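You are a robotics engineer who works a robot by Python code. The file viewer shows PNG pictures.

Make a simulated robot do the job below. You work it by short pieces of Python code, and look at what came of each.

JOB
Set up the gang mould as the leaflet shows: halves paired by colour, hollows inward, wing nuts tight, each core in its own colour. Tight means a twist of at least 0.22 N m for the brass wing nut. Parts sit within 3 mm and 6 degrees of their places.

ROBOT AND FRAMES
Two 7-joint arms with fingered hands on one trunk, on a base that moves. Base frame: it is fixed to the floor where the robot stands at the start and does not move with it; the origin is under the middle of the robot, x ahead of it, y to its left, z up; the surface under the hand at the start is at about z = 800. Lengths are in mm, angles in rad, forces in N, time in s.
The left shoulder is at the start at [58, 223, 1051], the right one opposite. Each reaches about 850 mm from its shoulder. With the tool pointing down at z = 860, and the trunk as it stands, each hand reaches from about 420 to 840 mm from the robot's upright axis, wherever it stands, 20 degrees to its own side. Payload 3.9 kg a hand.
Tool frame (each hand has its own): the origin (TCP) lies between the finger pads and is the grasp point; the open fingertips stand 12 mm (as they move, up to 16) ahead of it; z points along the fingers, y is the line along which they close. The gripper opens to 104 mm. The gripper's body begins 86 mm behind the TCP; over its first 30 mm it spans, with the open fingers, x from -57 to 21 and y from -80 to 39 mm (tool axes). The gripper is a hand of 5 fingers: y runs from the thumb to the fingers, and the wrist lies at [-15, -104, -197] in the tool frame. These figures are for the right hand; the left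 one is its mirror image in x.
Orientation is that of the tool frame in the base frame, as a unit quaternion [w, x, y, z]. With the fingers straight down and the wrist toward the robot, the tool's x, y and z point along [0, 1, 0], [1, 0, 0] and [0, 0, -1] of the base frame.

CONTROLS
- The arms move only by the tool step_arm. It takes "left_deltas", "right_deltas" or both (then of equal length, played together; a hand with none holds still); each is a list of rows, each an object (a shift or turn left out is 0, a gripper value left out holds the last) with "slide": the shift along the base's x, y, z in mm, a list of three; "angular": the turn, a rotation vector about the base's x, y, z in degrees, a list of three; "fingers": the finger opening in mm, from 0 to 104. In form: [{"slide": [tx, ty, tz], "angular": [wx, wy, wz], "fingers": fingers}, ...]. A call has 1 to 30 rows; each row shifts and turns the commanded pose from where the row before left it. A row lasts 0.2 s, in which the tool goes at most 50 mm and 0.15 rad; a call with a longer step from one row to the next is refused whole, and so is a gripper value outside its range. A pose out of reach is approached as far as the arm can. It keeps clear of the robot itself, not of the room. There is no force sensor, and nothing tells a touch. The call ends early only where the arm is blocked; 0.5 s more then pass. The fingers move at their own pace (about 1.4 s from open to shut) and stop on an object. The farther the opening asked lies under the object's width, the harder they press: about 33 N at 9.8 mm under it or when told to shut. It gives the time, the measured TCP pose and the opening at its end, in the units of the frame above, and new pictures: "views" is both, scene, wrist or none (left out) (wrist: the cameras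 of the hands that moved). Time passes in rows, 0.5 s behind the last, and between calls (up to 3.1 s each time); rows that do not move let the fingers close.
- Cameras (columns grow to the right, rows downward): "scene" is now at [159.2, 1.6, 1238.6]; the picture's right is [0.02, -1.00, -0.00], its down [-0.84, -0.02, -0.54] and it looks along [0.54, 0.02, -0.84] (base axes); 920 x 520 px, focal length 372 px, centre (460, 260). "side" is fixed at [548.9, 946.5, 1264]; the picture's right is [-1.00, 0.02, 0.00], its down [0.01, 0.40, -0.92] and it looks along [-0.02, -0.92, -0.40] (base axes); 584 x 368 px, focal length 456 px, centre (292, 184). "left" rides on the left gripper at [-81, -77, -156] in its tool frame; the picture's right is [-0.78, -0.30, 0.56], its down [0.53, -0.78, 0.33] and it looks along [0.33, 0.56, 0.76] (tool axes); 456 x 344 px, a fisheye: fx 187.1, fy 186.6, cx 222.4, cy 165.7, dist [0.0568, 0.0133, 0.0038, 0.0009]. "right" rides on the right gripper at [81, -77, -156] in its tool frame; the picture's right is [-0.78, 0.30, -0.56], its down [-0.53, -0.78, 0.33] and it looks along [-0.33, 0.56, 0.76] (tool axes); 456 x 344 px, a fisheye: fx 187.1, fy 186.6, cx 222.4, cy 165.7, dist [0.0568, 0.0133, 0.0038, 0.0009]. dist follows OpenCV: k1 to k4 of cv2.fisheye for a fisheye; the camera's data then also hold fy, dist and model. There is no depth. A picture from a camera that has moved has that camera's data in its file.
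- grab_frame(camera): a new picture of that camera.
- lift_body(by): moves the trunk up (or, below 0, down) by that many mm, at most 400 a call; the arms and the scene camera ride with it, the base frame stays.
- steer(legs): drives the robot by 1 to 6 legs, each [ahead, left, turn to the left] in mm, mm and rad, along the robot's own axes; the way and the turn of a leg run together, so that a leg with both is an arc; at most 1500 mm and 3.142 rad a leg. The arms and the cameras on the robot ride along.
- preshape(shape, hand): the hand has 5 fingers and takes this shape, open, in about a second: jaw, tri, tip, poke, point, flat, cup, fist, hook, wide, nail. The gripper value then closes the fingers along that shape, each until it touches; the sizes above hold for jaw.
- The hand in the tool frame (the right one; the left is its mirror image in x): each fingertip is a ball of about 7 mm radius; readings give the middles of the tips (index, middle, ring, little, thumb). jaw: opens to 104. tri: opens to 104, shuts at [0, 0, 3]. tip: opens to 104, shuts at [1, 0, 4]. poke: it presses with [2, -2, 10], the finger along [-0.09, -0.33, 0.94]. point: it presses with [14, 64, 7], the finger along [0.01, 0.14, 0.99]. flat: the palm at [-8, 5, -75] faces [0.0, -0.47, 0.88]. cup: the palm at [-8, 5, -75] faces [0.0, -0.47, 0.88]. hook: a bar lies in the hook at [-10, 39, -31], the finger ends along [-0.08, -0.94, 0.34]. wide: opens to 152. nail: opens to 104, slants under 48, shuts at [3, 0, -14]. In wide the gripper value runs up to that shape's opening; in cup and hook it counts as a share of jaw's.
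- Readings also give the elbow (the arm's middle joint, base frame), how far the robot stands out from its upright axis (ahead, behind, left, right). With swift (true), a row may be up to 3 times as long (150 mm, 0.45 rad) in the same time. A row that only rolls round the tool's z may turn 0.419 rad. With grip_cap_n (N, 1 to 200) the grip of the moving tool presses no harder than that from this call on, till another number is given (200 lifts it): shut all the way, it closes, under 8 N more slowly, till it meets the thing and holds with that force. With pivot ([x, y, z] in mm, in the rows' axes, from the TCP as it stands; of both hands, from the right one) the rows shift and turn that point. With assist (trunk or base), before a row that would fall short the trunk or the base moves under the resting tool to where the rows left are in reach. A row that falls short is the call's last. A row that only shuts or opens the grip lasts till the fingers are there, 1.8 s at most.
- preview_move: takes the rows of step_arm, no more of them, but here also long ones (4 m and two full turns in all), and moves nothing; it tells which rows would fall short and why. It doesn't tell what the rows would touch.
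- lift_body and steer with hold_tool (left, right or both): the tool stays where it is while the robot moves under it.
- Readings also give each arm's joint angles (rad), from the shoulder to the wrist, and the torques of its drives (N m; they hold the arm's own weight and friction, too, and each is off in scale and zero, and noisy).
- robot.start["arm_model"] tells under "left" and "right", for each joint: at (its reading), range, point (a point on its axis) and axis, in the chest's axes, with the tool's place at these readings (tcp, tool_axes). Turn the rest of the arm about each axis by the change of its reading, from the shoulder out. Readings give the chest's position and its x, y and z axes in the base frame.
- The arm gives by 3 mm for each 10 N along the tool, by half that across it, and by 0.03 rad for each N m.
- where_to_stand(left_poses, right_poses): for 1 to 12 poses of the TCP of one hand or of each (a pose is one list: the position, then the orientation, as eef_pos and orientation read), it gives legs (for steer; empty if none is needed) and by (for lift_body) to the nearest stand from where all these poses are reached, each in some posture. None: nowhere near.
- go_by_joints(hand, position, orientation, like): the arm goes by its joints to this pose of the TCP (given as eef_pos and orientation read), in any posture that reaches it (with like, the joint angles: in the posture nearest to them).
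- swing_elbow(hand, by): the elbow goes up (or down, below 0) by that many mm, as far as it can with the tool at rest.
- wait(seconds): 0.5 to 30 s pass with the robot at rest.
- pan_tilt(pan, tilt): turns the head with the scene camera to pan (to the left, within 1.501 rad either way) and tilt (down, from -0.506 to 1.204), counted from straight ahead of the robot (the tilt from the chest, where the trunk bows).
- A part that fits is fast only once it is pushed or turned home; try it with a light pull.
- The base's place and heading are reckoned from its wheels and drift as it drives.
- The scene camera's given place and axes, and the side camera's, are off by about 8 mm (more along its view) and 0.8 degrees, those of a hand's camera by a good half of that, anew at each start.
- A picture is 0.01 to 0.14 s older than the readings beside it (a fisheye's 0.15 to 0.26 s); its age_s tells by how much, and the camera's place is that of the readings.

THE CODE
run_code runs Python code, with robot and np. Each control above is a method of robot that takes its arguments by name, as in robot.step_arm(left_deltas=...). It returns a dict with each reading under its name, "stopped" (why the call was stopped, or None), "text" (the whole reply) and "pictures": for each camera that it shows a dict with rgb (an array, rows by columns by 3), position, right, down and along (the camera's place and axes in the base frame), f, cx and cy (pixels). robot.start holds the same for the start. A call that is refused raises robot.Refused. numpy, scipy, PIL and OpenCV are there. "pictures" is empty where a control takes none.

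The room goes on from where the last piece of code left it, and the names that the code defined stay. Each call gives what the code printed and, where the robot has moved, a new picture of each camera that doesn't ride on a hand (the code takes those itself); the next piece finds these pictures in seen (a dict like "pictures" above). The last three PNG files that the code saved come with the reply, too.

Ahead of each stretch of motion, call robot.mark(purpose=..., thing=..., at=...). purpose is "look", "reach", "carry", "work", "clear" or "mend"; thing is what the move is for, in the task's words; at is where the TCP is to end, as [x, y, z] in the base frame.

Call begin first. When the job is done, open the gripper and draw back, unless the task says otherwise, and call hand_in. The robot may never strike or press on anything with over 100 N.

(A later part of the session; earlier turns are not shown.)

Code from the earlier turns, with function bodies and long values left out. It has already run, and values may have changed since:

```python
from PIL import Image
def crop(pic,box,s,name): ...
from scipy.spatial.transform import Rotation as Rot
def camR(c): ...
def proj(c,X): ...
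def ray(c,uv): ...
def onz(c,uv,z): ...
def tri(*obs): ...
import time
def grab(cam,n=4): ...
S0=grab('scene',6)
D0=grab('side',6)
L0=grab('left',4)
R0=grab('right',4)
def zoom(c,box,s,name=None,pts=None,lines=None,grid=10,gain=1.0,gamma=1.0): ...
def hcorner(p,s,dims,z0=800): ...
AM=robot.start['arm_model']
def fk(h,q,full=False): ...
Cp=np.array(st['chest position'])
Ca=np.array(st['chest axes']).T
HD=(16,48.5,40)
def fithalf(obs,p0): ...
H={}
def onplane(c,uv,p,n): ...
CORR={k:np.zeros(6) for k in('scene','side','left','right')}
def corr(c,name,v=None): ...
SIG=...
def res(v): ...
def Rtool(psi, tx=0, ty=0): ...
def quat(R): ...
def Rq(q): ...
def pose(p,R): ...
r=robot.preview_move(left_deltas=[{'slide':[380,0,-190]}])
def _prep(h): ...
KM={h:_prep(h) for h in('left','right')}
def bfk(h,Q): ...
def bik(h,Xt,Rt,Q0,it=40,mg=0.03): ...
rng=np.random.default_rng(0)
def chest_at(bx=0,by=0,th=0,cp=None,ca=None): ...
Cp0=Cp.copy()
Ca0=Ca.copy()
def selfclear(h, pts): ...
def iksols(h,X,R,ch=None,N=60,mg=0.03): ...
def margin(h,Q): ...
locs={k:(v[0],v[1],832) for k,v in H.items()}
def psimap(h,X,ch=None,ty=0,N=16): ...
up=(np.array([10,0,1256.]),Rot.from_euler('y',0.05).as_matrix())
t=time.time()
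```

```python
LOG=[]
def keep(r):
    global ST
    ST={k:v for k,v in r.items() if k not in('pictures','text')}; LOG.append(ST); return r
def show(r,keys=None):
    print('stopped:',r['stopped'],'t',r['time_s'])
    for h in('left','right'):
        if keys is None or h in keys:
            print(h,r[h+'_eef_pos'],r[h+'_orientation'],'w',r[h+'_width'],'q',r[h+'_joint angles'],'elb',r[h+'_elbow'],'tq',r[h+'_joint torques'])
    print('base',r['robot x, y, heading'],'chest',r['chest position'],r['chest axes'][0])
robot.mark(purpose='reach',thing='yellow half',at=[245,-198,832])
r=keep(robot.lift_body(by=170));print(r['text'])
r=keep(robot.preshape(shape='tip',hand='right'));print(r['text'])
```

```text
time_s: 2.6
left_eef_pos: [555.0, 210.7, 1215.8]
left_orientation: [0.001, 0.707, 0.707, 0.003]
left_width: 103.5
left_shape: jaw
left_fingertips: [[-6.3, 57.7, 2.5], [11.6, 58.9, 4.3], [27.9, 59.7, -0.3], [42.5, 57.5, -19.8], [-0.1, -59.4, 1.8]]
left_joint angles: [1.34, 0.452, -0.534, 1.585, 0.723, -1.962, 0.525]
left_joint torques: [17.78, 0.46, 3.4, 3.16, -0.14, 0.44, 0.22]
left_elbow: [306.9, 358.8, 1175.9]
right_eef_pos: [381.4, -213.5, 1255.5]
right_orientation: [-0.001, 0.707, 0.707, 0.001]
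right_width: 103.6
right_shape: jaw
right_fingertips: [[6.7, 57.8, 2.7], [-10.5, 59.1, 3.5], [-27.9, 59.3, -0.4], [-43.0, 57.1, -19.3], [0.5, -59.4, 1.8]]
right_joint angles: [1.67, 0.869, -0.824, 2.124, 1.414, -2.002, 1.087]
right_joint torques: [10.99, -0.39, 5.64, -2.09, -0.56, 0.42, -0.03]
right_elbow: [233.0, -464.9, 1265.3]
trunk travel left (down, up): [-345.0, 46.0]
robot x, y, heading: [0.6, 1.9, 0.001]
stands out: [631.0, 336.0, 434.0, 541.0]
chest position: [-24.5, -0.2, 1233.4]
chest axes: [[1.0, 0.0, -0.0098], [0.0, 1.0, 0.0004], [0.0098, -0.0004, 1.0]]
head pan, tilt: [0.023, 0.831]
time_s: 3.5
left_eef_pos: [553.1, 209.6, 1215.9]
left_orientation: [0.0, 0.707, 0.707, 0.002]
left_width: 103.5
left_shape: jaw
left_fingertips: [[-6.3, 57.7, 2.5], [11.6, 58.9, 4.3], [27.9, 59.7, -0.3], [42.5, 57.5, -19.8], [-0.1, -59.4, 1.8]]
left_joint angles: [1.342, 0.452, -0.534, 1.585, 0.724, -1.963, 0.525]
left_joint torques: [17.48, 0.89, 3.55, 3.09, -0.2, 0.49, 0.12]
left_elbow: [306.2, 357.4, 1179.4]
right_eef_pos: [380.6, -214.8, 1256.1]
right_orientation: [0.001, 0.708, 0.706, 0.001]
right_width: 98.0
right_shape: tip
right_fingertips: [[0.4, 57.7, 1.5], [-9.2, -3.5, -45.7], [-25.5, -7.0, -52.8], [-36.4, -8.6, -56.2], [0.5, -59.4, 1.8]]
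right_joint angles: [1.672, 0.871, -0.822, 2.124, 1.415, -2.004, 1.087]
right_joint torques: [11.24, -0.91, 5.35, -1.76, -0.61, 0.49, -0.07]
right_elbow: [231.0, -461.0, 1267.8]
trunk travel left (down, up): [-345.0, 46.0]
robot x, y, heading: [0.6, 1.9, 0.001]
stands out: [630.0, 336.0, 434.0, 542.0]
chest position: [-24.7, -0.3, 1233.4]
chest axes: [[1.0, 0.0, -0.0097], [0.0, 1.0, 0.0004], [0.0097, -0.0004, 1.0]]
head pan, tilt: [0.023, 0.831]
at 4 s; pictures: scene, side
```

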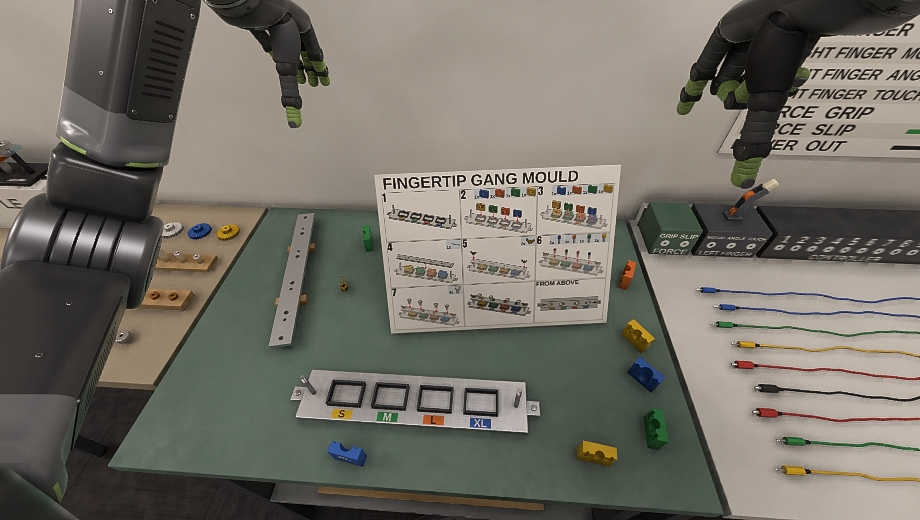

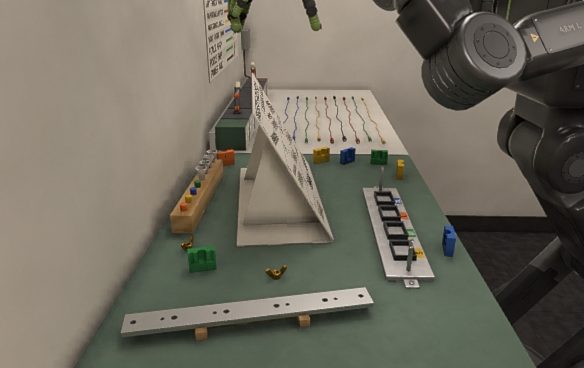

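```python
from scipy.ndimage import map_coordinates, gaussian_filter1d
def grab(cam,n=3):
    ims=[]
    for i in range(n):
        r=robot.grab_frame(camera=cam); c=r['pictures'][cam]; ims.append(c['rgb'].astype(np.float32))
    c=dict(c); c['flt']=np.mean(ims,0); c['rgb']=np.clip(c['flt']+.5,0,255).astype(np.uint8); c['name']=cam; c['st']=dict(ST); return c
for c,n in((S0,'scene'),(D0,'side'),(L0,'left'),(R0,'right')): c['name']=n; c['st']={k:v for k,v in robot.start.items() if k not in('pictures','text','arm_model')}
S1=grab('scene',4);D1=grab('side',4);L1=grab('left',4);R1=grab('right',4)
def cc(c): return corr(c,c['name'])
def Rz(t): c,s=np.cos(t),np.sin(t); return np.array([[c,-s,0],[s,c,0],[0,0,1.]])
# plate frame: X to the rear, Y to the left, Z up, origin on top of plate
PM=dict(x=321,y=93.3,z=809,th=np.radians(-2.9),L=190,W=41.3,pitch=73,ia=25,ib=17,t=3,h=8,hc=6,lx=-30,la=17,lb=7,sy=173,sz=61,sr=4)
def plate_segs(p,campos,skip=()):
    R=Rz(p['th']);o=np.array([p['x'],p['y'],p['z']]);c=R.T@(campos-o);S=[];pol=[]
    def add(a,b,inward,kind): S.append([a,b]);pol.append((np.array(inward,float),kind))
    L,W=p['L'],p['W']
    # outline, far sides only plus top edges of near sides (kind: +1 brighter toward 'inward', -1 darker, 0 colour)
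    for sx in(-1,1): add([sx*W,-L+3,0],[sx*W,L-3,0],[-sx,0,0],1) if c[0]*sx<W+60 else None
    for sy in(-1,1):
        if c[1]*sy<L:
            add([14,sy*L,0],[W-2,sy*L,0],[0,-sy,0],1);add([-W+2,sy*L,0],[-14,sy*L,0],[0,-sy,0],1)
    for k in range(4):
        y0=(1.5-k)*p['pitch'];ia,ib,t,h,hc=p['ia'],p['ib'],p['t'],p['h'],p['hc']
        if k not in skip:
          for sx in(-1,1):
            z=0 if c[0]*sx>ib+t else h
            add([sx*(ib+t),y0-ia+1,z],[sx*(ib+t),y0+ia-1,z],[sx,0,0],1)
            z=0 if c[0]*sx<ib else hc
            add([sx*ib,y0-ia+6,z],[sx*ib,y0+ia-6,z],[-sx,0,0],1)
          for sy in(-1,1):
            z=0 if (c[1]-y0)*sy>ia+t else h
            add([-ib+1,y0+sy*(ia+t),z],[ib-1,y0+sy*(ia+t),z],[0,sy,0],1)
            z=0 if (c[1]-y0)*sy<ia else hc
            add([-ib+6,y0+sy*ia,z],[ib-6,y0+sy*ia,z],[0,-sy,0],1)
        lx,la,lb=p['lx'],p['la'],p['lb']
        for sx in(-1,1): add([lx+sx*lb,y0-la+2,0],[lx+sx*lb,y0+la-2,0],[sx,0,0],2)
        for sy in(-1,1): add([lx-lb+2,y0+sy*la,0],[lx+lb-2,y0+sy*la,0],[0,sy,0],2)
    S=np.array(S,float)@R.T+o
    return S,[(R@a,k) for a,k in pol]
def box_segs(o,R,hs,campos,kind=3,front_top=True):
    # silhouette edges of a box (centre o, axes R, half sizes hs)
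    c=R.T@(campos-o);S=[];pol=[]
    for ax in range(3):
        i,j=[k for k in range(3) if k!=ax]
        for si in(-1,1):
            for sj in(-1,1):
                vi=c[i]*si>hs[i];vj=c[j]*sj>hs[j]
                if vi==vj: continue
                spans=[(-hs[ax]+1.5,hs[ax]-1.5)]
                if kind==3 and ax==1 and si==1 and sj==1: spans=[(-hs[1]+1,-hs[1]+4),(hs[1]-4,hs[1]-1)]
                for s0,s1 in spans:
                    a=np.zeros(3);a[i]=si*hs[i];a[j]=sj*hs[j];b=a.copy();a[ax]=s0;b[ax]=s1
                    S.append([a,b]);n=np.zeros(3);n[i]=-si;n[j]=-sj;pol.append((R@n,kind))
    return np.array(S)@R.T+o,pol
HUE={'yel':np.array([.5,.35,-.85]),'blu':np.array([-.7,-.1,.8]),'or':np.array([.85,-.15,-.7]),'grn':np.array([-.6,1.,-.4])}
def chan(c,kind,col=None):
    key=('ch',kind,col)
    if key not in c:
        im=c['flt']
        if kind in(1,-1): ch=kind*im.mean(2)
        elif kind==2: ch=im[...,2]*0.6+im[...,0]*0.6-im[...,1]*0.0   # labels are darker in red or blue
        elif kind==3: ch=(im@HUE[col])/np.sqrt(im.mean(2)+15)*12
        c[key]=ch
    return c[key]
def measure(c,cam,S,pol,rad=2.5,col=None,step=1.5,thr=4,mask=None):
    out=[];ss=np.arange(-rad-1.5,rad+1.51,0.25);Hh,Ww=c['rgb'].shape[:2]
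    for i,((a,b),(inw,kind)) in enumerate(zip(S,pol)):
        pa,pb=proj(cam,[a,b]);n=int(np.clip(np.linalg.norm(pb-pa)/step,1,40));ts=(np.arange(n)+.5)/n
        X=a+(b-a)*ts[:,None]
        if (((X-cam['position'])@cam['along'])<20).any() and cam.get('model')!='fisheye': continue
        U=proj(cam,X);T=proj(cam,X+(b-a)/np.linalg.norm(b-a)*.3)-U;T/=np.linalg.norm(T,axis=1)[:,None]+1e-9
        N=np.stack([-T[:,1],T[:,0]],1);N*=np.sign(((proj(cam,X+inw*.3)-U)*N).sum(1))[:,None]
        ok=(U[:,0]>5)&(U[:,0]<Ww-5)&(U[:,1]>5)&(U[:,1]<Hh-5)
        if cam.get('model')=='fisheye': ok&=np.hypot(U[:,0]-cam['cx'],U[:,1]-cam['cy'])<222
        if mask is not None: ok&=mask(X,U)
        if not ok.any(): continue
        G=U[:,None]+ss[None,:,None]*N[:,None]
        pr=map_coordinates(chan(c,kind,col if kind==3 else None),[G[...,1]-.5,G[...,0]-.5],order=1,mode='nearest')
        g=gaussian_filter1d(pr,2.0,axis=1,order=1)*4
        sc=np.where(np.abs(ss)<=rad,g*np.exp(-.5*(ss/(rad*1.2))**2),-1e9);j=sc.argmax(1)
        for q in np.where(ok)[0]:
            k=j[q]
            for _ in range(4):
                if 0<k<len(ss)-1:
                    if g[q,k+1]>g[q,k]:k+=1
                    elif g[q,k-1]>g[q,k]:k-=1
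            if not(0<k<len(ss)-1) or g[q,k]<thr or g[q,k]<g[q,k+1] or g[q,k]<g[q,k-1] or abs(ss[k])>rad: continue
            d=ss[k]+.25*.5*(g[q,k-1]-g[q,k+1])/(g[q,k-1]-2*g[q,k]+g[q,k+1]-1e-9)
            out.append([i,ts[q],*(U[q]+d*N[q]),*N[q],min(1,g[q,k]/(4*thr))*np.sqrt(min(1,np.linalg.norm(pb-pa)/n/step))])
    return np.array(out).reshape(-1,7)
def eres(cam,S,M):
    if len(M)==0: return np.zeros(0)
    i=M[:,0].astype(int);X=S[i,0]+(S[i,1]-S[i,0])*M[:,1:2]
    return ((proj(cam,X)-M[:,2:4])*M[:,4:6]).sum(1)
def plines(cam,S): return [proj(cam,a+(b-a)*np.linspace(0,1,8)[:,None]) for a,b in S]
def half_pose(p,z0=None): return np.array([p[0],p[1],(ZT if z0 is None else z0)+HD[2]/2]),Rz(p[2])
ZT=801.
S_,pol=plate_segs(PM,cc(S0)['position'])
zoom(S0,(215,285,580,395),4.3,'a.png',lines=plines(cc(S0),S_),grid=0)
S_,pol=plate_segs(PM,cc(S1)['position'])
zoom(S1,(280,355,550,445),5.8,'b.png',lines=plines(cc(S1),S_),grid=0)
Image.fromarray(np.hstack([zoom(L1,(0,0,456,344),1.7,grid=0),zoom(R1,(0,0,456,344),1.7,grid=0)])).save('c.png')
```

```text
at 6 s; pictures: a.png, b.png, c.png
```

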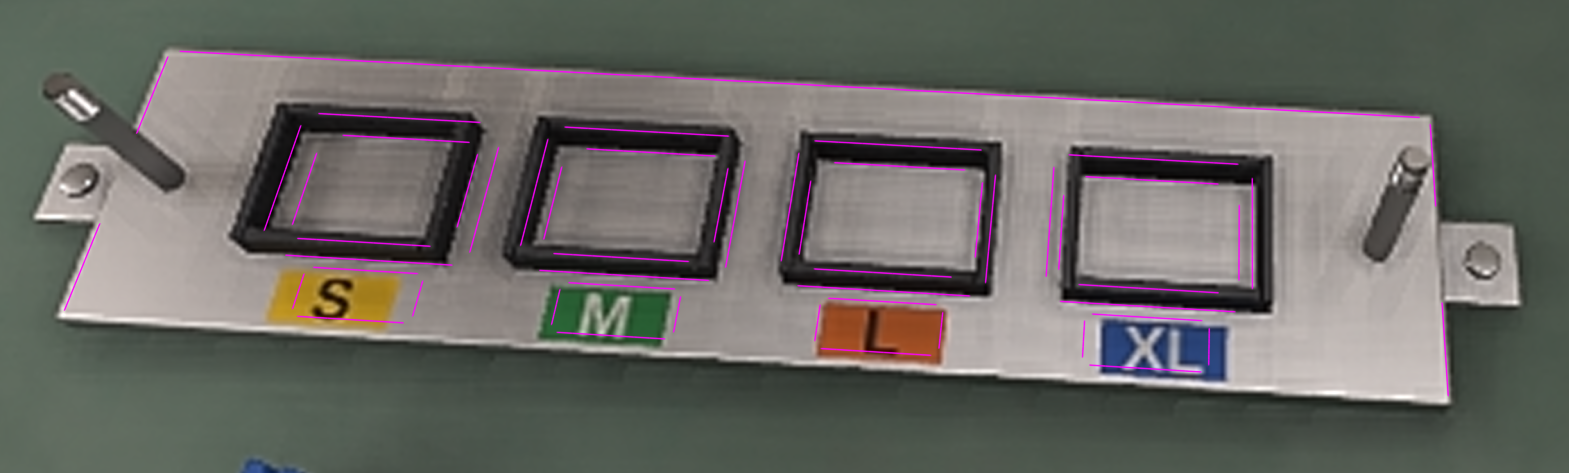

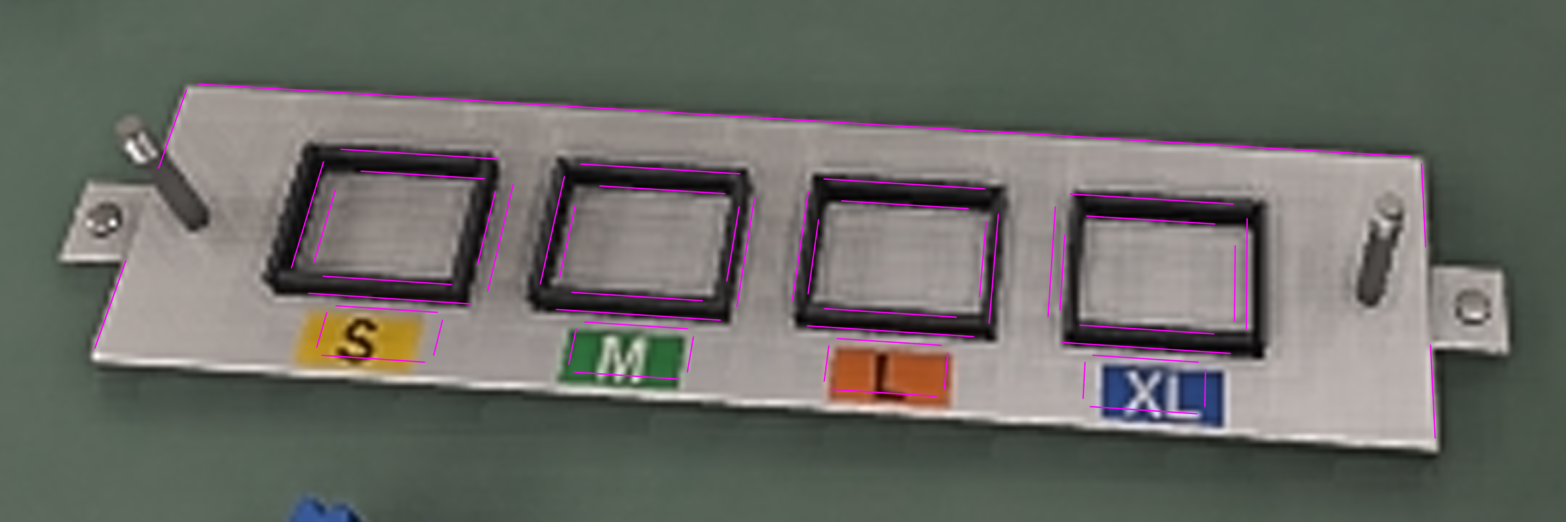

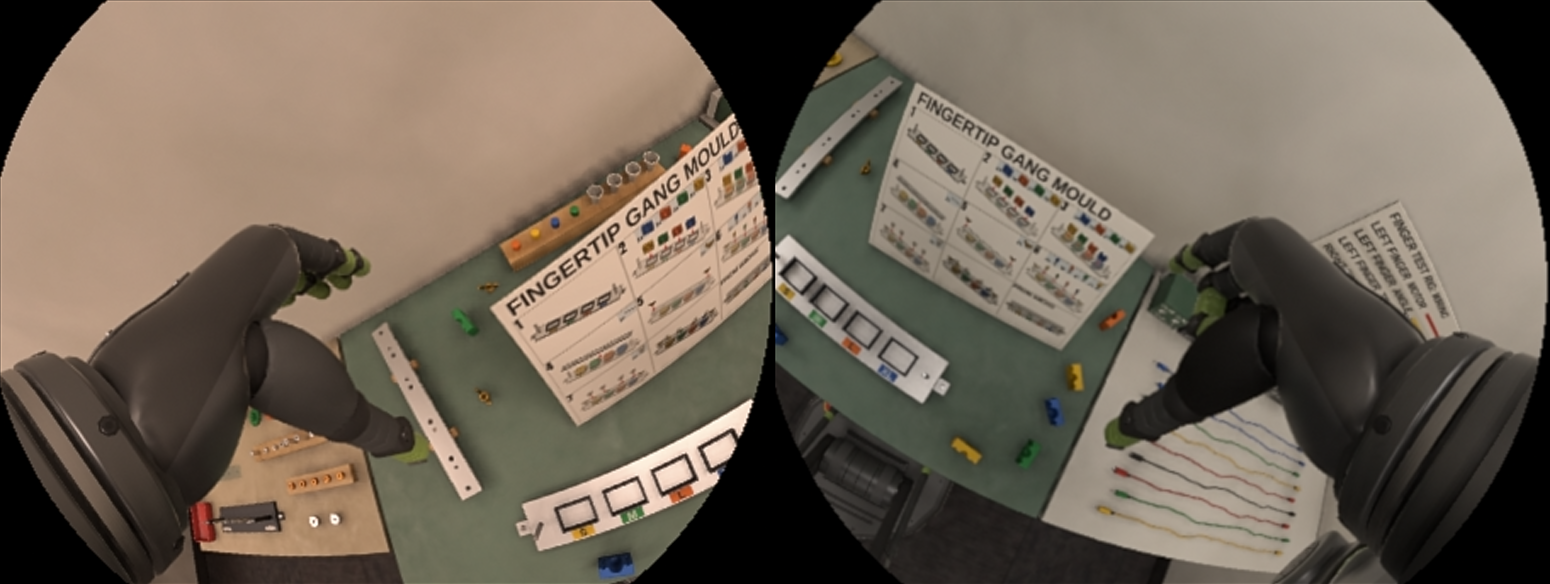

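```python
PM.update(pitch=77,lx=-31.5,ib=16.5,ia=24.7,h=10,hc=8,t=3)
W={}   # world parameters
for k,v in PM.items(): W['p_'+k]=v
for k,v in H.items(): W[k+'_x'],W[k+'_y'],W[k+'_t']=v
for k in('yelF','grnR','bluR','yelR','bluF','orR'):
    pass
W.update(zt=801.,hd0=16.,hd1=48.,hd2=40.,lf_x=464.,lf_y=-60.,lf_z=806.,lf_t=np.radians(3.9),lf_p=np.radians(30),lf_w=421.,lf_h=300.)
for n in CORR:
    for i in range(6): W[f'c_{n}{i}']=CORR[n][i]
def colof(k): return 'or' if k.startswith('or') else k[:3]
def getPM(W): return {k[2:]:v for k,v in W.items() if k.startswith('p_')}
def leaf_frame(W):
    R=Rz(W['lf_t'])@Rot.from_euler('y',W['lf_p']).as_matrix();return np.array([W['lf_x'],W['lf_y'],W['lf_z']]),R
def obj_segs(W,o,campos):
    if o=='plate' or (isinstance(o,tuple) and o[0]=='plate'): return plate_segs(getPM(W),campos,o[1] if isinstance(o,tuple) else ())
    if o=='leaf':
        p,R=leaf_frame(W);w,h=W['lf_w']/2,W['lf_h']
        S=np.array([[[0,w,10],[0,w,h-5]],[[0,-w,10],[0,-w,h-5]],[[0,-w+5,h],[0,w-5,h]]])@R.T+p
        return S,[(R@[0,-1,0],1),(R@[0,1,0],1),(R@[0,0,-1],1)]
    return box_segs(np.array([W[o+'_x'],W[o+'_y'],W['zt']+W['hd2']/2]),Rz(W[o+'_t']),np.array([W['hd0'],W['hd1'],W['hd2']])/2,campos)
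def getcam(W,c):
    n=c['name'];d=corr(c,n,np.array([W[f'c_{n}{i}'] for i in range(6)]))
    b=c.get('stand')
    if b is not None and f'b{b}_x' in W:   # odometry error of this stand, about the base's place
        o=np.r_[c['st']['robot x, y, heading'][:2],0];R=Rz(W[f'b{b}_t'])
        d['position']=R@(d['position']-o)+o+[W[f'b{b}_x'],W[f'b{b}_y'],0]
        for k in('right','down','along'): d[k]=R@d[k]
    i=c.get('id')
    if i is not None and f'i{i}_0' in W: d=corr(d,n,np.array([W[f'i{i}_{j}'] for j in range(6)]))
    return d
PRI={}
for n,s in SIG.items():
    for i in range(6):PRI[f'c_{n}{i}']=(0,s[i])
def deps(c,o):
    n=c['name'];pre=[f'c_{n}',f"i{c.get('id')}_",f"b{c.get('stand')}_"]
    if o=='plate' or isinstance(o,tuple): pre+=['p_']
    elif o=='leaf':pre+=['lf_']
    else: pre+=[o+'_','zt','hd']
    return tuple(pre)
def solve(W,obs,free,rads=(3,2,1.5),sig=0.35,verbose=True,extra=None,pts=None):
    W=dict(W)
    for rad in rads:
        meas=[]
        for c,o in obs:
            cam=getcam(W,c);S,pol=obj_segs(W,o,cam['position'])
            M=measure(c,cam,S,pol,rad,col=colof(o) if isinstance(o,str) else None,mask=c.get('mask'));meas.append((c,o,cam['position'].copy(),M))
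        def blk(W,m): c,o,cp,M=m;return eres(getcam(W,c),obj_segs(W,o,cp)[0],M)*M[:,6]/sig
        for it in range(4):
            rs=[blk(W,m) for m in meas];A=np.zeros((len(free),len(free)));b=np.zeros(len(free))
            for m,r in zip(meas,rs):
                if len(r)==0: continue
                dp=deps(m[0],m[1]);idx=[i for i,k in enumerate(free) if k.startswith(dp)];J=np.zeros((len(r),len(idx)))
                for jj,i in enumerate(idx):
                    W2=dict(W);W2[free[i]]+=1e-4;J[:,jj]=(blk(W2,m)-r)/1e-4
                w=1/(1+(r/(1.0 if rad<2.1 else 2.))**2)*0.15*min(1,150/len(r))**.5  # edge samples are correlated
                A[np.ix_(idx,idx)]+=J.T@(J*w[:,None]);b[idx]+=J.T@(w*r)
            if extra is not None:
                r=extra(W);J=np.zeros((len(r),len(free)))
                for i,k in enumerate(free):
                    W2=dict(W);W2[k]+=1e-4;J[:,i]=(extra(W2)-r)/1e-4
                A+=J.T@J;b+=J.T@r
            for i,k in enumerate(free):
                if k in PRI: A[i,i]+=1/PRI[k][1]**2;b[i]+=(W[k]-PRI[k][0])/PRI[k][1]**2
                else: A[i,i]+=1e-3
            dx=-np.linalg.solve(A,b)
            for k,d in zip(free,dx):W[k]+=d
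    sd=dict(zip(free,np.sqrt(np.diag(np.linalg.inv(A)))))
    if verbose: print(' '.join(f"{m[0].get('id')}/{m[1]}:{len(m[3])}:{np.median(np.abs(blk(W,m)))*sig if len(m[3]) else 0:.2f}" for m in meas))
    return W,sd
def addimg(c,i,stand=None):
    c['id']=i;c['stand']=stand
    if c['name']!='side':
        for j in range(6): W[f'i{i}_{j}']=0.;PRI[f'i{i}_{j}']=(0,.4 if j<3 else .0015)
for c,i in((S0,'S0'),(S1,'S1'),(L0,'L0'),(L1,'L1'),(R0,'R0'),(R1,'R1'),(D0,'D0'),(D1,'D1')): addimg(c,i)
rh=['yelF','grnR','bluR','yelR','orR']
OBS=[(c,o) for c in(S0,S1) for o in ['plate','leaf','bluF']+rh]+[(S1,'grnL')]+[(c,o) for c in(R0,R1) for o in['plate','leaf']+rh]+[(L0,o) for o in('plate','leaf','grnL')]+[(L1,o) for o in('plate','leaf','grnL','bluF')]+[(D1,o) for o in('plate','grnL','bluF','yelF','grnR','bluR','yelR','orB')]
# first the halves alone (their rough places came from uncorrected cameras)
for k in rh+['bluF']:
    X=onz(cc(S0),proj(S0,[W[k+'_x'],W[k+'_y'],820])[0],821);W[k+'_x'],W[k+'_y']=X[:2]
for k in('grnL','orB'):
    X=onz(cc(D0),proj(D0,[W[k+'_x'],W[k+'_y'],820])[0],821);W[k+'_x'],W[k+'_y']=X[:2]
t=time.time()
W,sd=solve(W,OBS,[k for k in W if k[-2:] in('_x','_y','_t') or k in('p_pitch','p_lx','lf_z','lf_h','lf_w')],rads=(4,3))
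free=[k for k in W if k not in('p_sy','p_sz','p_sr','lf_z')]
W,sd=solve(W,OBS,free,rads=(2.5,2,1.5));print(time.time()-t)
def pr(W,sd,pre): print(', '.join(f"{k}={np.degrees(W[k]) if isang(k) else W[k]:.2f}({np.degrees(sd[k]) if isang(k) else sd[k]:.2f})" for k in sd if k.startswith(pre)))
def isang(k): return k.endswith(('_th','lf_p')) or (k.endswith('_t') and k!='p_t') or (k[:2]=='c_' and k[-1] in '345')
pr(W,sd,('p_','zt','hd','lf'));pr(W,sd,tuple(H));pr(W,sd,'c_')
def overlay(c,objs,box,s,name=None,W_=None,**kw):
    W_=W if W_ is None else W_;cam=getcam(W_,c);L=[]
    for o in objs:L+=plines(cam,obj_segs(W_,o,cam['position'])[0])
    return zoom(c,box,s,name,lines=L+list(kw.pop('lines',[])),**kw)
overlay(S0,['plate'],(215,285,580,395),4.3,'a.png',grid=0)
overlay(D1,['plate','bluF','yelF','grnR','bluR','yelR'],(300,140,470,295),6,'b.png',grid=0)
```

```text
S0/plate:840:0.70 S0/leaf:76:0.23 S0/bluF:63:0.36 S0/yelF:97:0.30 S0/grnR:99:0.12 S0/bluR:94:0.11 S0/yelR:85:0.17 S0/orR:64:0.19 S1/plate:621:0.23 S1/leaf:120:0.31 S1/bluF:43:0.32 S1/yelF:64:0.33 S1/grnR:63:0.17 S1/bluR:62:0.18 S1/yelR:56:0.27 S1/orR:44:0.30 S1/grnL:30:0.28 R0/plate:311:0.26 R0/leaf:103:0.23 R0/yelF:28:1.03 R0/grnR:38:0.23 R0/bluR:38:0.24 R0/yelR:37:0.15 R0/orR:29:0.28 R1/plate:362:0.51 R1/leaf:120:0.54 R1/yelF:19:0.52 R1/grnR:27:0.41 R1/bluR:26:0.23 R1/yelR:25:0.36 R1/orR:23:0.15 L0/plate:148:0.63 L0/leaf:58:0.40 L0/grnL:28:0.27 L1/plate:329:1.02 L1/leaf:71:0.23 L1/grnL:19:0.24 L1/bluF:23:1.10 D1/plate:313:0.80 D1/grnL:59:0.16 D1/bluF:45:0.62 D1/yelF:28:0.39 D1/grnR:38:0.46 D1/bluR:33:0.62 D1/yelR:32:0.32 D1/orB:25:0.16
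S0/plate:848:0.14 S0/leaf:76:0.14 S0/bluF:64:0.13 S0/yelF:97:0.19 S0/grnR:99:0.08 S0/bluR:95:0.09 S0/yelR:84:0.10 S0/orR:63:0.12 S1/plate:618:0.15 S1/leaf:120:0.14 S1/bluF:43:0.09 S1/yelF:64:0.21 S1/grnR:64:0.07 S1/bluR:63:0.09 S1/yelR:56:0.09 S1/orR:43:0.13 S1/grnL:28:0.28 R0/plate:313:0.11 R0/leaf:102:0.11 R0/yelF:28:0.35 R0/grnR:40:0.05 R0/bluR:38:0.15 R0/yelR:37:0.12 R0/orR:29:0.16 R1/plate:362:0.18 R1/leaf:120:0.10 R1/yelF:19:0.12 R1/grnR:27:0.17 R1/bluR:26:0.13 R1/yelR:25:0.15 R1/orR:23:0.22 L0/plate:141:0.09 L0/leaf:59:0.07 L0/grnL:26:0.21 L1/plate:309:0.14 L1/leaf:71:0.07 L1/grnL:20:0.14 L1/bluF:20:0.10 D1/plate:297:0.22 D1/grnL:59:0.12 D1/bluF:45:0.45 D1/yelF:28:0.24 D1/grnR:38:0.48 D1/bluR:34:0.65 D1/yelR:34:0.31 D1/orB:24:0.10
16.12798810005188
p_x=320.77(1.96), p_y=94.88(1.98), p_z=812.71(2.24), p_th=-3.04(0.16), p_L=190.24(0.50), p_W=41.57(0.21), p_pitch=76.35(0.20), p_ia=24.69(0.14), p_ib=16.67(0.13), p_t=3.81(0.17), p_h=11.26(0.51), p_hc=9.81(0.51), p_lx=-32.35(0.18), p_la=16.85(0.20), p_lb=7.31(0.14), zt=803.63(2.29), hd0=15.75(0.17), hd1=47.75(0.19), hd2=40.40(0.31), lf_x=465.81(2.87), lf_y=-58.34(2.02), lf_t=3.65(0.19), lf_p=29.89(0.18), lf_w=422.37(1.04), lf_h=297.53(2.52)
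yelF_x=236.66(2.11), yelF_y=-191.05(2.08), yelF_t=168.26(0.44), grnR_x=273.34(2.25), grnR_y=-290.78(2.15), grnR_t=80.27(0.53), bluR_x=362.43(2.33), bluR_y=-303.61(2.14), bluR_t=129.61(0.66), yelR_x=438.54(2.42), yelR_y=-312.69(2.15), yelR_t=122.14(0.81), bluF_x=231.58(1.93), bluF_y=184.60(2.06), bluF_t=-12.37(0.44), orR_x=586.79(2.70), orR_y=-336.50(2.25), orR_t=63.89(0.57), grnL_x=698.42(2.43), grnL_y=240.59(2.27), grnL_t=103.13(1.12), orB_x=716.33(2.88), orB_y=-294.26(4.47), orB_t=-49.97(6.36)
c_scene0=-1.15(2.13), c_scene1=6.30(1.81), c_scene2=-6.49(2.26), c_scene3=0.36(0.11), c_scene4=-0.37(0.13), c_scene5=0.82(0.14), c_side0=0.49(3.22), c_side1=-6.92(2.47), c_side2=-4.28(3.24), c_side3=0.11(0.09), c_side4=0.01(0.15), c_side5=0.16(0.12), c_left0=-1.03(2.02), c_left1=-3.62(1.95), c_left2=5.43(2.36), c_left3=0.26(0.16), c_left4=-0.36(0.15), c_left5=0.05(0.14), c_right0=-0.56(2.02), c_right1=0.86(1.89), c_right2=-1.01(2.32), c_right3=-0.04(0.15), c_right4=0.01(0.13), c_right5=-0.52(0.14)
at 6 s; pictures: a.png, b.png
```

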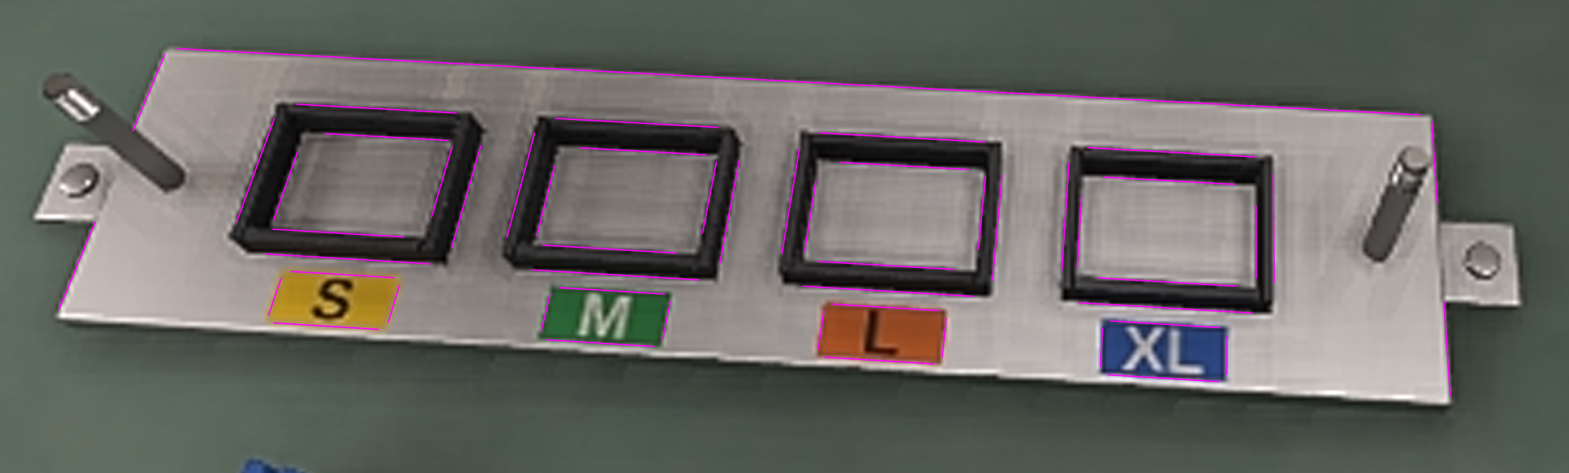

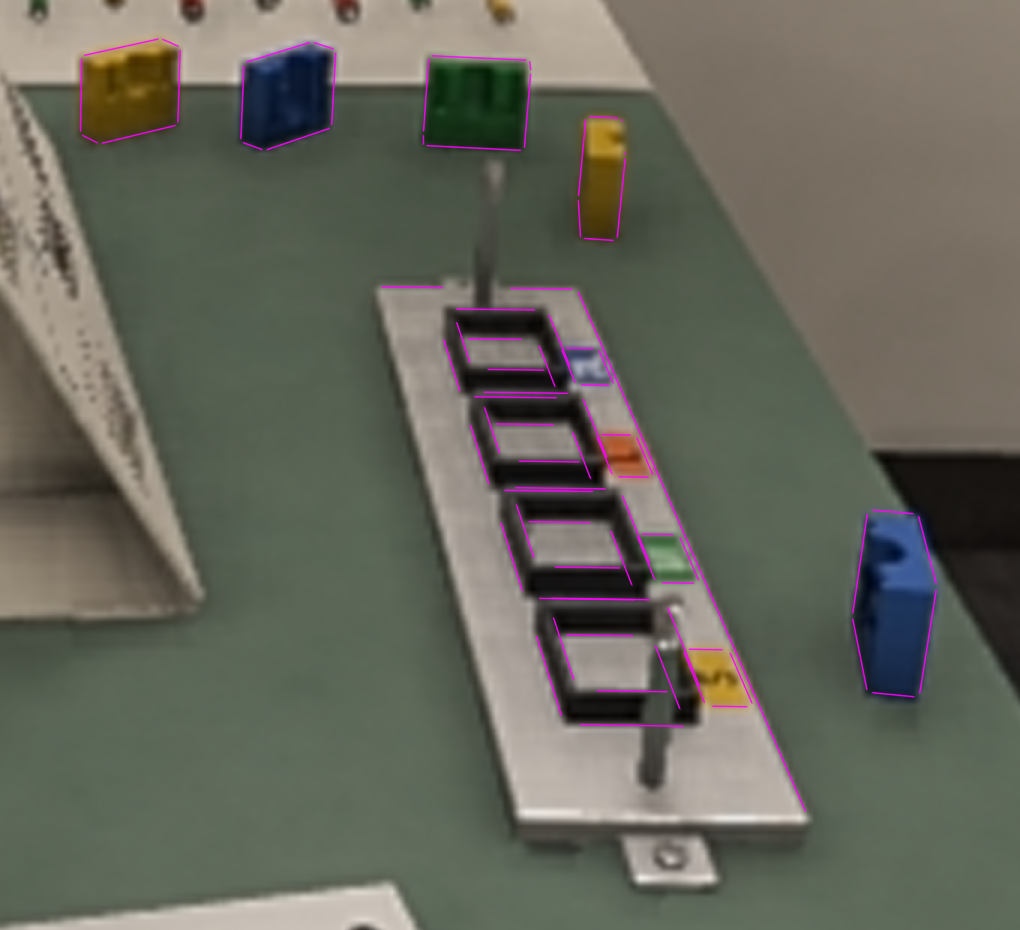

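```python
def cur(h): return np.array(ST[h+'_eef_pos'],float),Rq(ST[h+'_orientation'])
def plan(p0,R0,wps,v=42.,w=0.13,acc=16.,vend=5.,blend=35.,f0=None):
    # wps: list of (pos,R[,fingers]); returns poses of the rows, corners rounded, eased at both ends
    K=[(np.array(p0,float),R0,f0)]+[(np.array(x[0],float),x[1],x[2] if len(x)>2 else None) for x in wps]
    fs=[k[2] for k in K]
    for i in range(1,len(fs)):
        if fs[i] is None: fs[i]=fs[i-1]
    if fs[0] is None: fs=[next((f for f in fs if f is not None),None) if f is None else f for f in fs]
    rv=[Rot.from_matrix(K[i+1][1]@K[i][1].T).as_rotvec() for i in range(len(K)-1)]
    Ls=np.array([max(np.hypot(np.linalg.norm(K[i+1][0]-K[i][0]),np.linalg.norm(rv[i])*v/w),1e-3) for i in range(len(K)-1)]);cs=np.r_[0,np.cumsum(Ls)]
    def lin(s):
        i=min(np.searchsorted(cs,s,'right')-1,len(Ls)-1);u=(s-cs[i])/Ls[i]
        return K[i][0]+(K[i+1][0]-K[i][0])*u,Rot.from_rotvec(rv[i]*u).as_matrix()@K[i][1],(None if fs[0] is None else fs[i]+(fs[i+1]-fs[i])*u)
    def at(s):
        for i in range(1,len(K)-1):
            b=min(blend,Ls[i-1]*.45,Ls[i]*.45)
            if abs(s-cs[i])<b:
                u=(s-cs[i]+b)/(2*b);A=lin(cs[i]-b+b*u);B=lin(cs[i]+b*u)
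                return A[0]+(B[0]-A[0])*u,Rot.from_rotvec(Rot.from_matrix(B[1]@A[1].T).as_rotvec()*u).as_matrix()@A[1],lin(s)[2]
        return lin(s)
    T=cs[-1];ss=np.linspace(0,T,400);vv=np.minimum(v,np.minimum(np.sqrt((acc*.6)**2+2*acc*ss),np.sqrt(vend**2+2*acc*.6*(T-ss))))
    tt=np.r_[0,np.cumsum(np.diff(ss)/(.5*(vv[1:]+vv[:-1])))];n=max(1,int(np.ceil(tt[-1]-1e-6)))
    return [at(s) for s in np.interp(np.arange(1,n+1)*tt[-1]/n,tt,ss)]
def torows(p0,R0,poses):
    rows=[]
    for p,R,f in poses:
        d={'slide':[float(a) for a in p-p0],'angular':[float(a) for a in np.degrees(Rot.from_matrix(R@R0.T).as_rotvec())]}
        if f is not None:d['fingers']=float(f)
        rows.append(d);p0,R0=p,R
    return rows
def chest(): return np.array(ST['chest position'],float),np.array(ST['chest axes'],float).T
def hand_spheres(h,op=60,shape='tip'):
    s=[((-15,-104,-197),48),((-15,-80,-165),42),((-15,-56,-133),42),((81,-77,-156),27),((45,-77,-156),25),((-15,-25,-100),36),((-15,10,-80),34),((-35,10,-75),26),((5,25,-65),20),
       ((0,-op/2-7,2),9),((0,-op/2-14,-25),12),((0,-op/2-12,-55),18),((0,op/2+7,2),9),((3,op/2+18,-22),11),((5,op/2+14,-45),12),((-28,28,-32),16),((-45,22,-40),14),((-12,30,-30),14)]
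    if shape=='jaw': s+=[((x,op/2+7,z),9) for x,z in((-11,4),(-28,0),(-43,-15))]+[((x,op/2+18,-22),11) for x in(-11,-28,-45)]
    C=np.array([a for a,b in s],float);r=np.array([b for a,b in s],float)
    if h=='left':C[:,0]*=-1
    return C,r
def boxd(X,o,R,hs): 
    q=np.abs((X-o)@R)-hs;return np.linalg.norm(np.maximum(q,0),axis=-1)+np.minimum(q.max(-1),0)
def envd(X):
    p,R=leaf_frame(W);d={'leaf':boxd(X,p+R@[0,0,150],R,np.array([2,212,152]))}
    Rt=Rz(W['lf_t']);q=(X-p)@Rt
    g=1e9
    for y in(147,-147):   # gussets: triangle (0,0),(130,225),(180,0)
        dx=np.maximum(np.maximum((q[...,0]-182)*.976+q[...,2]*.217,-(q[...,0]*.866-q[...,2]*.5)),0);g=np.minimum(g,np.hypot(dx,np.abs(q[...,1]-y))-2)
    d['gusset']=g
    d['wall']=-((X-[822,250,0])@np.array([np.cos(W['p_th']),np.sin(W['p_th']),0]))
    d['table']=np.where(X[...,0]>190+X[...,1]*.05-40,X[...,2]-W['zt'],1e3)
    return d
def armpts(pw):
    S,E,Wr=pw[...,1,:],pw[...,3,:],pw[...,5,:]
    X=np.stack([S+(E-S)*t for t in(.4,.6,.8,1)]+[E+(Wr-E)*t for t in(.15,.3,.45,.6,.75,.88)],-2);return X,np.array([48,48,50,68,55,48,45,45,45,45.])
def simarm(h,poses,q0=None,ch=None,op=60,shape='tip',verbose=True):
    cp,ca=chest() if ch is None else ch;q=np.array([ST[h+'_joint angles'] if q0 is None else q0],float);out=[];worst={};C,r=hand_spheres(h,op,shape)
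    for k,(p,R,f) in enumerate(poses):
        q,err,pts=bik(h,ca.T@(p-cp),ca.T@R,q,it=10,mg=0.0);pw=pts[0]@ca.T+cp;out.append((q[0],err[0],pw))
        X,ra=armpts(pw)
        for nm,(XX,rr) in dict(arm=(X,ra),hand=(C@R.T+p,r)).items():
            for e,d in envd(XX).items():
                v=(d-rr).min()
                if v<worst.get((nm,e),(1e9,))[0]:worst[(nm,e)]=(round(v),k,int((d-rr).argmin()))
    if verbose: print('sim: rows',len(poses),'max err %.1f'%max(o[1] for o in out),'end q',out[-1][0],'elbow',out[-1][2][3].round(),{k:v for k,v in worst.items() if v[0]<60})
    return out
def go(h,wps,dry=False,base=None,op=60,shape='tip',**kw):
    sk={k:kw.pop(k) for k in('grip_cap_n','assist') if k in kw}
    p0,R0=cur(h) if base is None else base
    poses=plan(p0,R0,wps,**kw);rows=torows(p0,R0,poses)
    if dry:
        simarm(h,poses,op=op,shape=shape)
        k=int(np.ceil(len(poses)/30));pp=poses[k-1::k]+([poses[-1]] if len(poses)%k else [])
        print(robot.preview_move(**{h+'_deltas':torows(p0,R0,pp)})['text'].split('\n')[0]);return poses
    for i in range(0,len(rows),30):
        r=keep(robot.step_arm(**{h+'_deltas':rows[i:i+30]},**sk))
        if r['stopped'] or 'short' in r['text']: print('!!',r['text']);return r
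    p,R=cur(h);print(h,'at',p,'err',p-poses[-1][0],np.degrees(Rot.from_matrix(R@poses[-1][1].T).as_rotvec()),'w',ST[h+'_width'],'q',ST[h+'_joint angles'],'elb',ST[h+'_elbow'],'t',ST['time_s'])
    return r
def slot(k,side,W_=None):
    p=getPM(W if W_ is None else W_);return np.array([p['x'],p['y'],p['z']])+Rz(p['th'])@[side*8.2,(1.5-k)*p['pitch'],0]
g=np.array([W['yelF_x'],W['yelF_y'],W['zt']+33]);Rg=Rtool(np.degrees(W['yelF_t'])-90);Rp=Rtool(87);s=slot(0,1)
go('right',[(g+[10,0,130],Rg,66),(g+[0,0,40],Rg)],dry=True,f0=98)
_=go('right',[(g+[10,0,130],Rg,66),(g,Rg),(g+[0,0,90],Rg),(s+[0,0,100],Rp),(s+[0,0,33],Rp)],dry=True)
```

```text
sim: rows 18 max err 0.0 end q [ 0.51  1.34 -1.1   2.36  1.3  -0.74 -0.5 ] elbow [  66. -538. 1156.] {}
every row is in reach
sim: rows 33 max err 0.0 end q [ 0.85 -0.05 -1.32  1.43  0.93 -1.06 -0.21] elbow [ 260. -186. 1020.] {('hand', 'table'): (31, 32, 9)}
every row is in reach
at 8 s; pictures: scene, side
```

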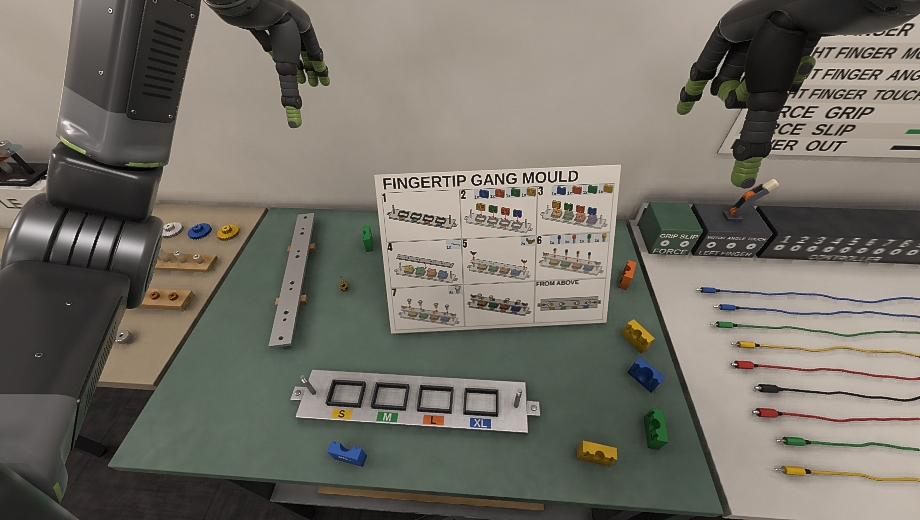

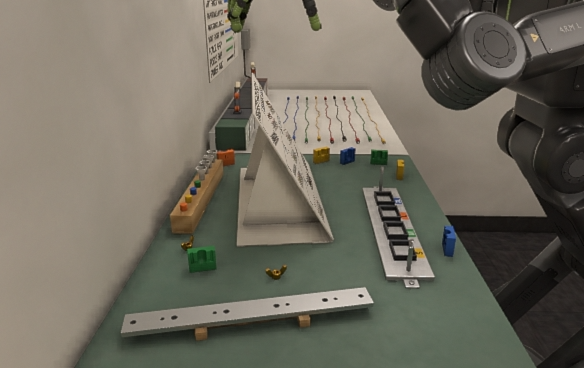

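```python
def hpos(k,dz=33): return np.array([W[k+'_x'],W[k+'_y'],W['zt']+dz])
for ty in(0,20,-20):
    g=hpos('yelR');psi=np.degrees(W['yelR_t'])+90;print('yelR front, lean',ty)
    s=slot(0,-1)
    go('right',[((350,-200,950),Rtool(90)),(g+[0,0,70],Rtool(psi,0,ty)),(g,Rtool(psi,0,ty)),(g+[0,0,70],Rtool(psi,0,ty)),(s+[0,0,100],Rtool(87,0,ty)),(s+[0,0,33],Rtool(87,0,ty))],dry=True)
print(Rtool(87,0,20)@[0,0,-1])
for k,i in(('grnR',1),('orR',2),('bluR',3)):
  for ty in ((0,20,30) if k=='orR' else (0,)):
    g=hpos(k);psi=np.degrees(W[k+'_t'])-90;s=slot(i,1);print(k,ty)
    go('right',[(g+[-40,0,100],Rtool(psi,0,ty)),(g,Rtool(psi,0,ty)),(g+[0,0,70],Rtool(psi,0,ty)),(g*[0,1,1]+[400,0,80],Rtool(psi+30,0,ty)),(s+[0,0,100],Rtool(87,0,ty)),(s+[0,0,33],Rtool(87,0,ty))],dry=True)
```

```text
yelR front, lean 0
sim: rows 60 max err 60.9 end q [ 1.7  -0.31 -2.37  1.48  1.36 -0.14  0.56] elbow [ 320. -109. 1258.] {('hand', 'leaf'): (27, 33, 9), ('hand', 'gusset'): (45, 33, 0), ('hand', 'table'): (31, 59, 9)}
right hand would fall short: row 17 (row 17: joint 7 at its end (1 is at the shoulder); short by 33.0 mm and 0.017 rad; another posture of the arm reaches the last pose; with assist the robot looks for a place from which the rows are in reach)
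yelR front, lean 20
sim: rows 60 max err 0.0 end q [ 1.1  -0.07 -1.61  1.21  1.66 -0.86 -0.32] elbow [ 303. -182. 1084.] {('hand', 'leaf'): (27, 33, 9), ('hand', 'gusset'): (54, 33, 0), ('hand', 'table'): (31, 59, 9)}
every row is in reach
yelR front, lean -20
sim: rows 60 max err 80.0 end q [ 0.87 -0.03 -1.54  1.65  0.47 -1.05  0.08] elbow [ 262. -194. 1021.] {('hand', 'leaf'): (15, 33, 0), ('hand', 'gusset'): (55, 38, 9), ('hand', 'table'): (31, 59, 9)}
right hand would fall short: row 15, 16, 17, 18, 19 (row 15: joint 6, 7 at its end (1 is at the shoulder); short by 4.0 mm and 0.052 rad; another posture of the arm reaches the last pose; with assist the robot looks for a place from which the rows are in reach)
[ 0.34 -0.02  0.94]
grnR 0
sim: rows 36 max err 81.3 end q [ 1.7  -0.08 -2.36  1.66  1.07 -0.15  0.69] elbow [ 338. -184. 1260.] {('hand', 'table'): (31, 35, 9)}
right hand would fall short: row 3, 4, 5, 6, 7, 8, 9 (row 3: joint 4 at its end (1 is at the shoulder); short by 80.0 mm and 0.035 rad; another posture of the arm reaches the last pose; with assist the robot looks for a place from which the rows are in reach)
orR 0
sim: rows 39 max err 0.0 end q [ 0.99  0.44 -1.51  1.84  1.1  -0.89 -0.15] elbow [ 269. -343. 1066.] {('hand', 'leaf'): (6, 12, 3), ('hand', 'gusset'): (17, 12, 3), ('hand', 'table'): (31, 38, 9)}
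every row is in reach
orR 20
sim: rows 40 max err 0.0 end q [ 0.92  0.36 -1.34  1.57  1.53 -1.07 -0.41] elbow [ 264. -321. 1045.] {('hand', 'leaf'): (41, 13, 3), ('hand', 'table'): (31, 39, 9)}
every row is in reach
orR 30
sim: rows 40 max err 0.0 end q [ 0.91  0.31 -1.3   1.41  1.7  -1.17 -0.49] elbow [ 266. -305. 1040.] {('hand', 'leaf'): (45, 11, 9), ('hand', 'table'): (31, 39, 9)}
every row is in reach
bluR 0
sim: rows 30 max err 0.0 end q [ 0.84  0.65 -1.33  1.96  1.16 -0.96 -0.34] elbow [ 218. -406. 1054.] {('hand', 'table'): (31, 29, 9)}
every row is in reach
at 14 s; pictures: scene, side
```

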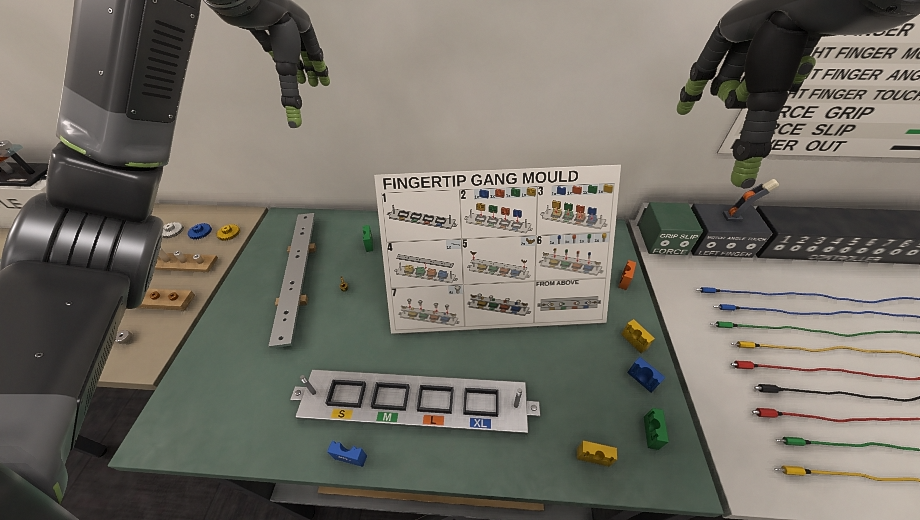

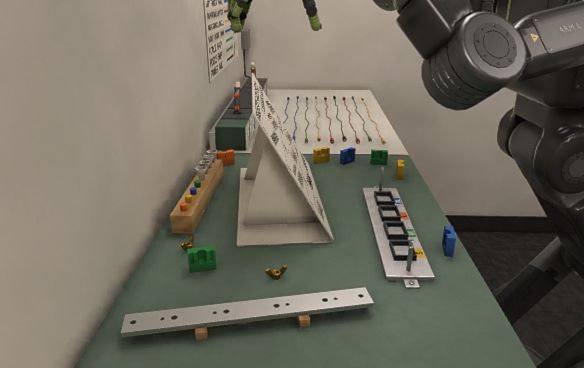

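```python
g=hpos('yelF');Rg=Rtool(np.degrees(W['yelF_t'])-90)
robot.mark(purpose='reach',thing='yellow half',at=[float(a) for a in g])
go('right',[(g+[10,0,130],Rg,64),(g+[0,0,35],Rg)],f0=98)
print(ST['right_fingertips'])
R2=grab('right');S2=grab('scene');D2=grab('side');addimg(R2,'R2');addimg(S2,'S2');addimg(D2,'D2')
def tips(h,st=None):
    st=ST if st is None else st
    return np.array(st[h+'_fingertips'])@Rq(st[h+'_orientation']).T+st[h+'_eef_pos']
overlay(R2,['plate','yelF','bluR','yelR','leaf'],(0,0,456,344),3,'a.png',grid=0,pts=proj(getcam(W,R2),tips('right')))
overlay(S2,['yelF'],(520,300,800,520),4.5,'b.png',grid=0,pts=proj(getcam(W,S2),tips('right')))
overlay(D2,['yelF'],(320,30,500,200),6,'c.png',grid=0,pts=proj(getcam(W,D2),tips('right')))
```

```text
right at [ 235.2 -188.3  872.4] err [-1.46  2.75  0.77] [ 0.01  0.11 -0.08] w 63.3 q [0.623, 1.34, -1.225, 2.356, 1.283, -0.709, -0.468] elb [71.1, -538.9, 1159.4] t 18.9
[[0.4, 39.1, 4.4], [-9.1, -4.4, -47.5], [-24.6, -7.5, -54.8], [-36.5, -8.5, -62.1], [0.4, -39.1, 3.0]]
at 19 s; pictures: scene, side, a.png, b.png, c.png
```

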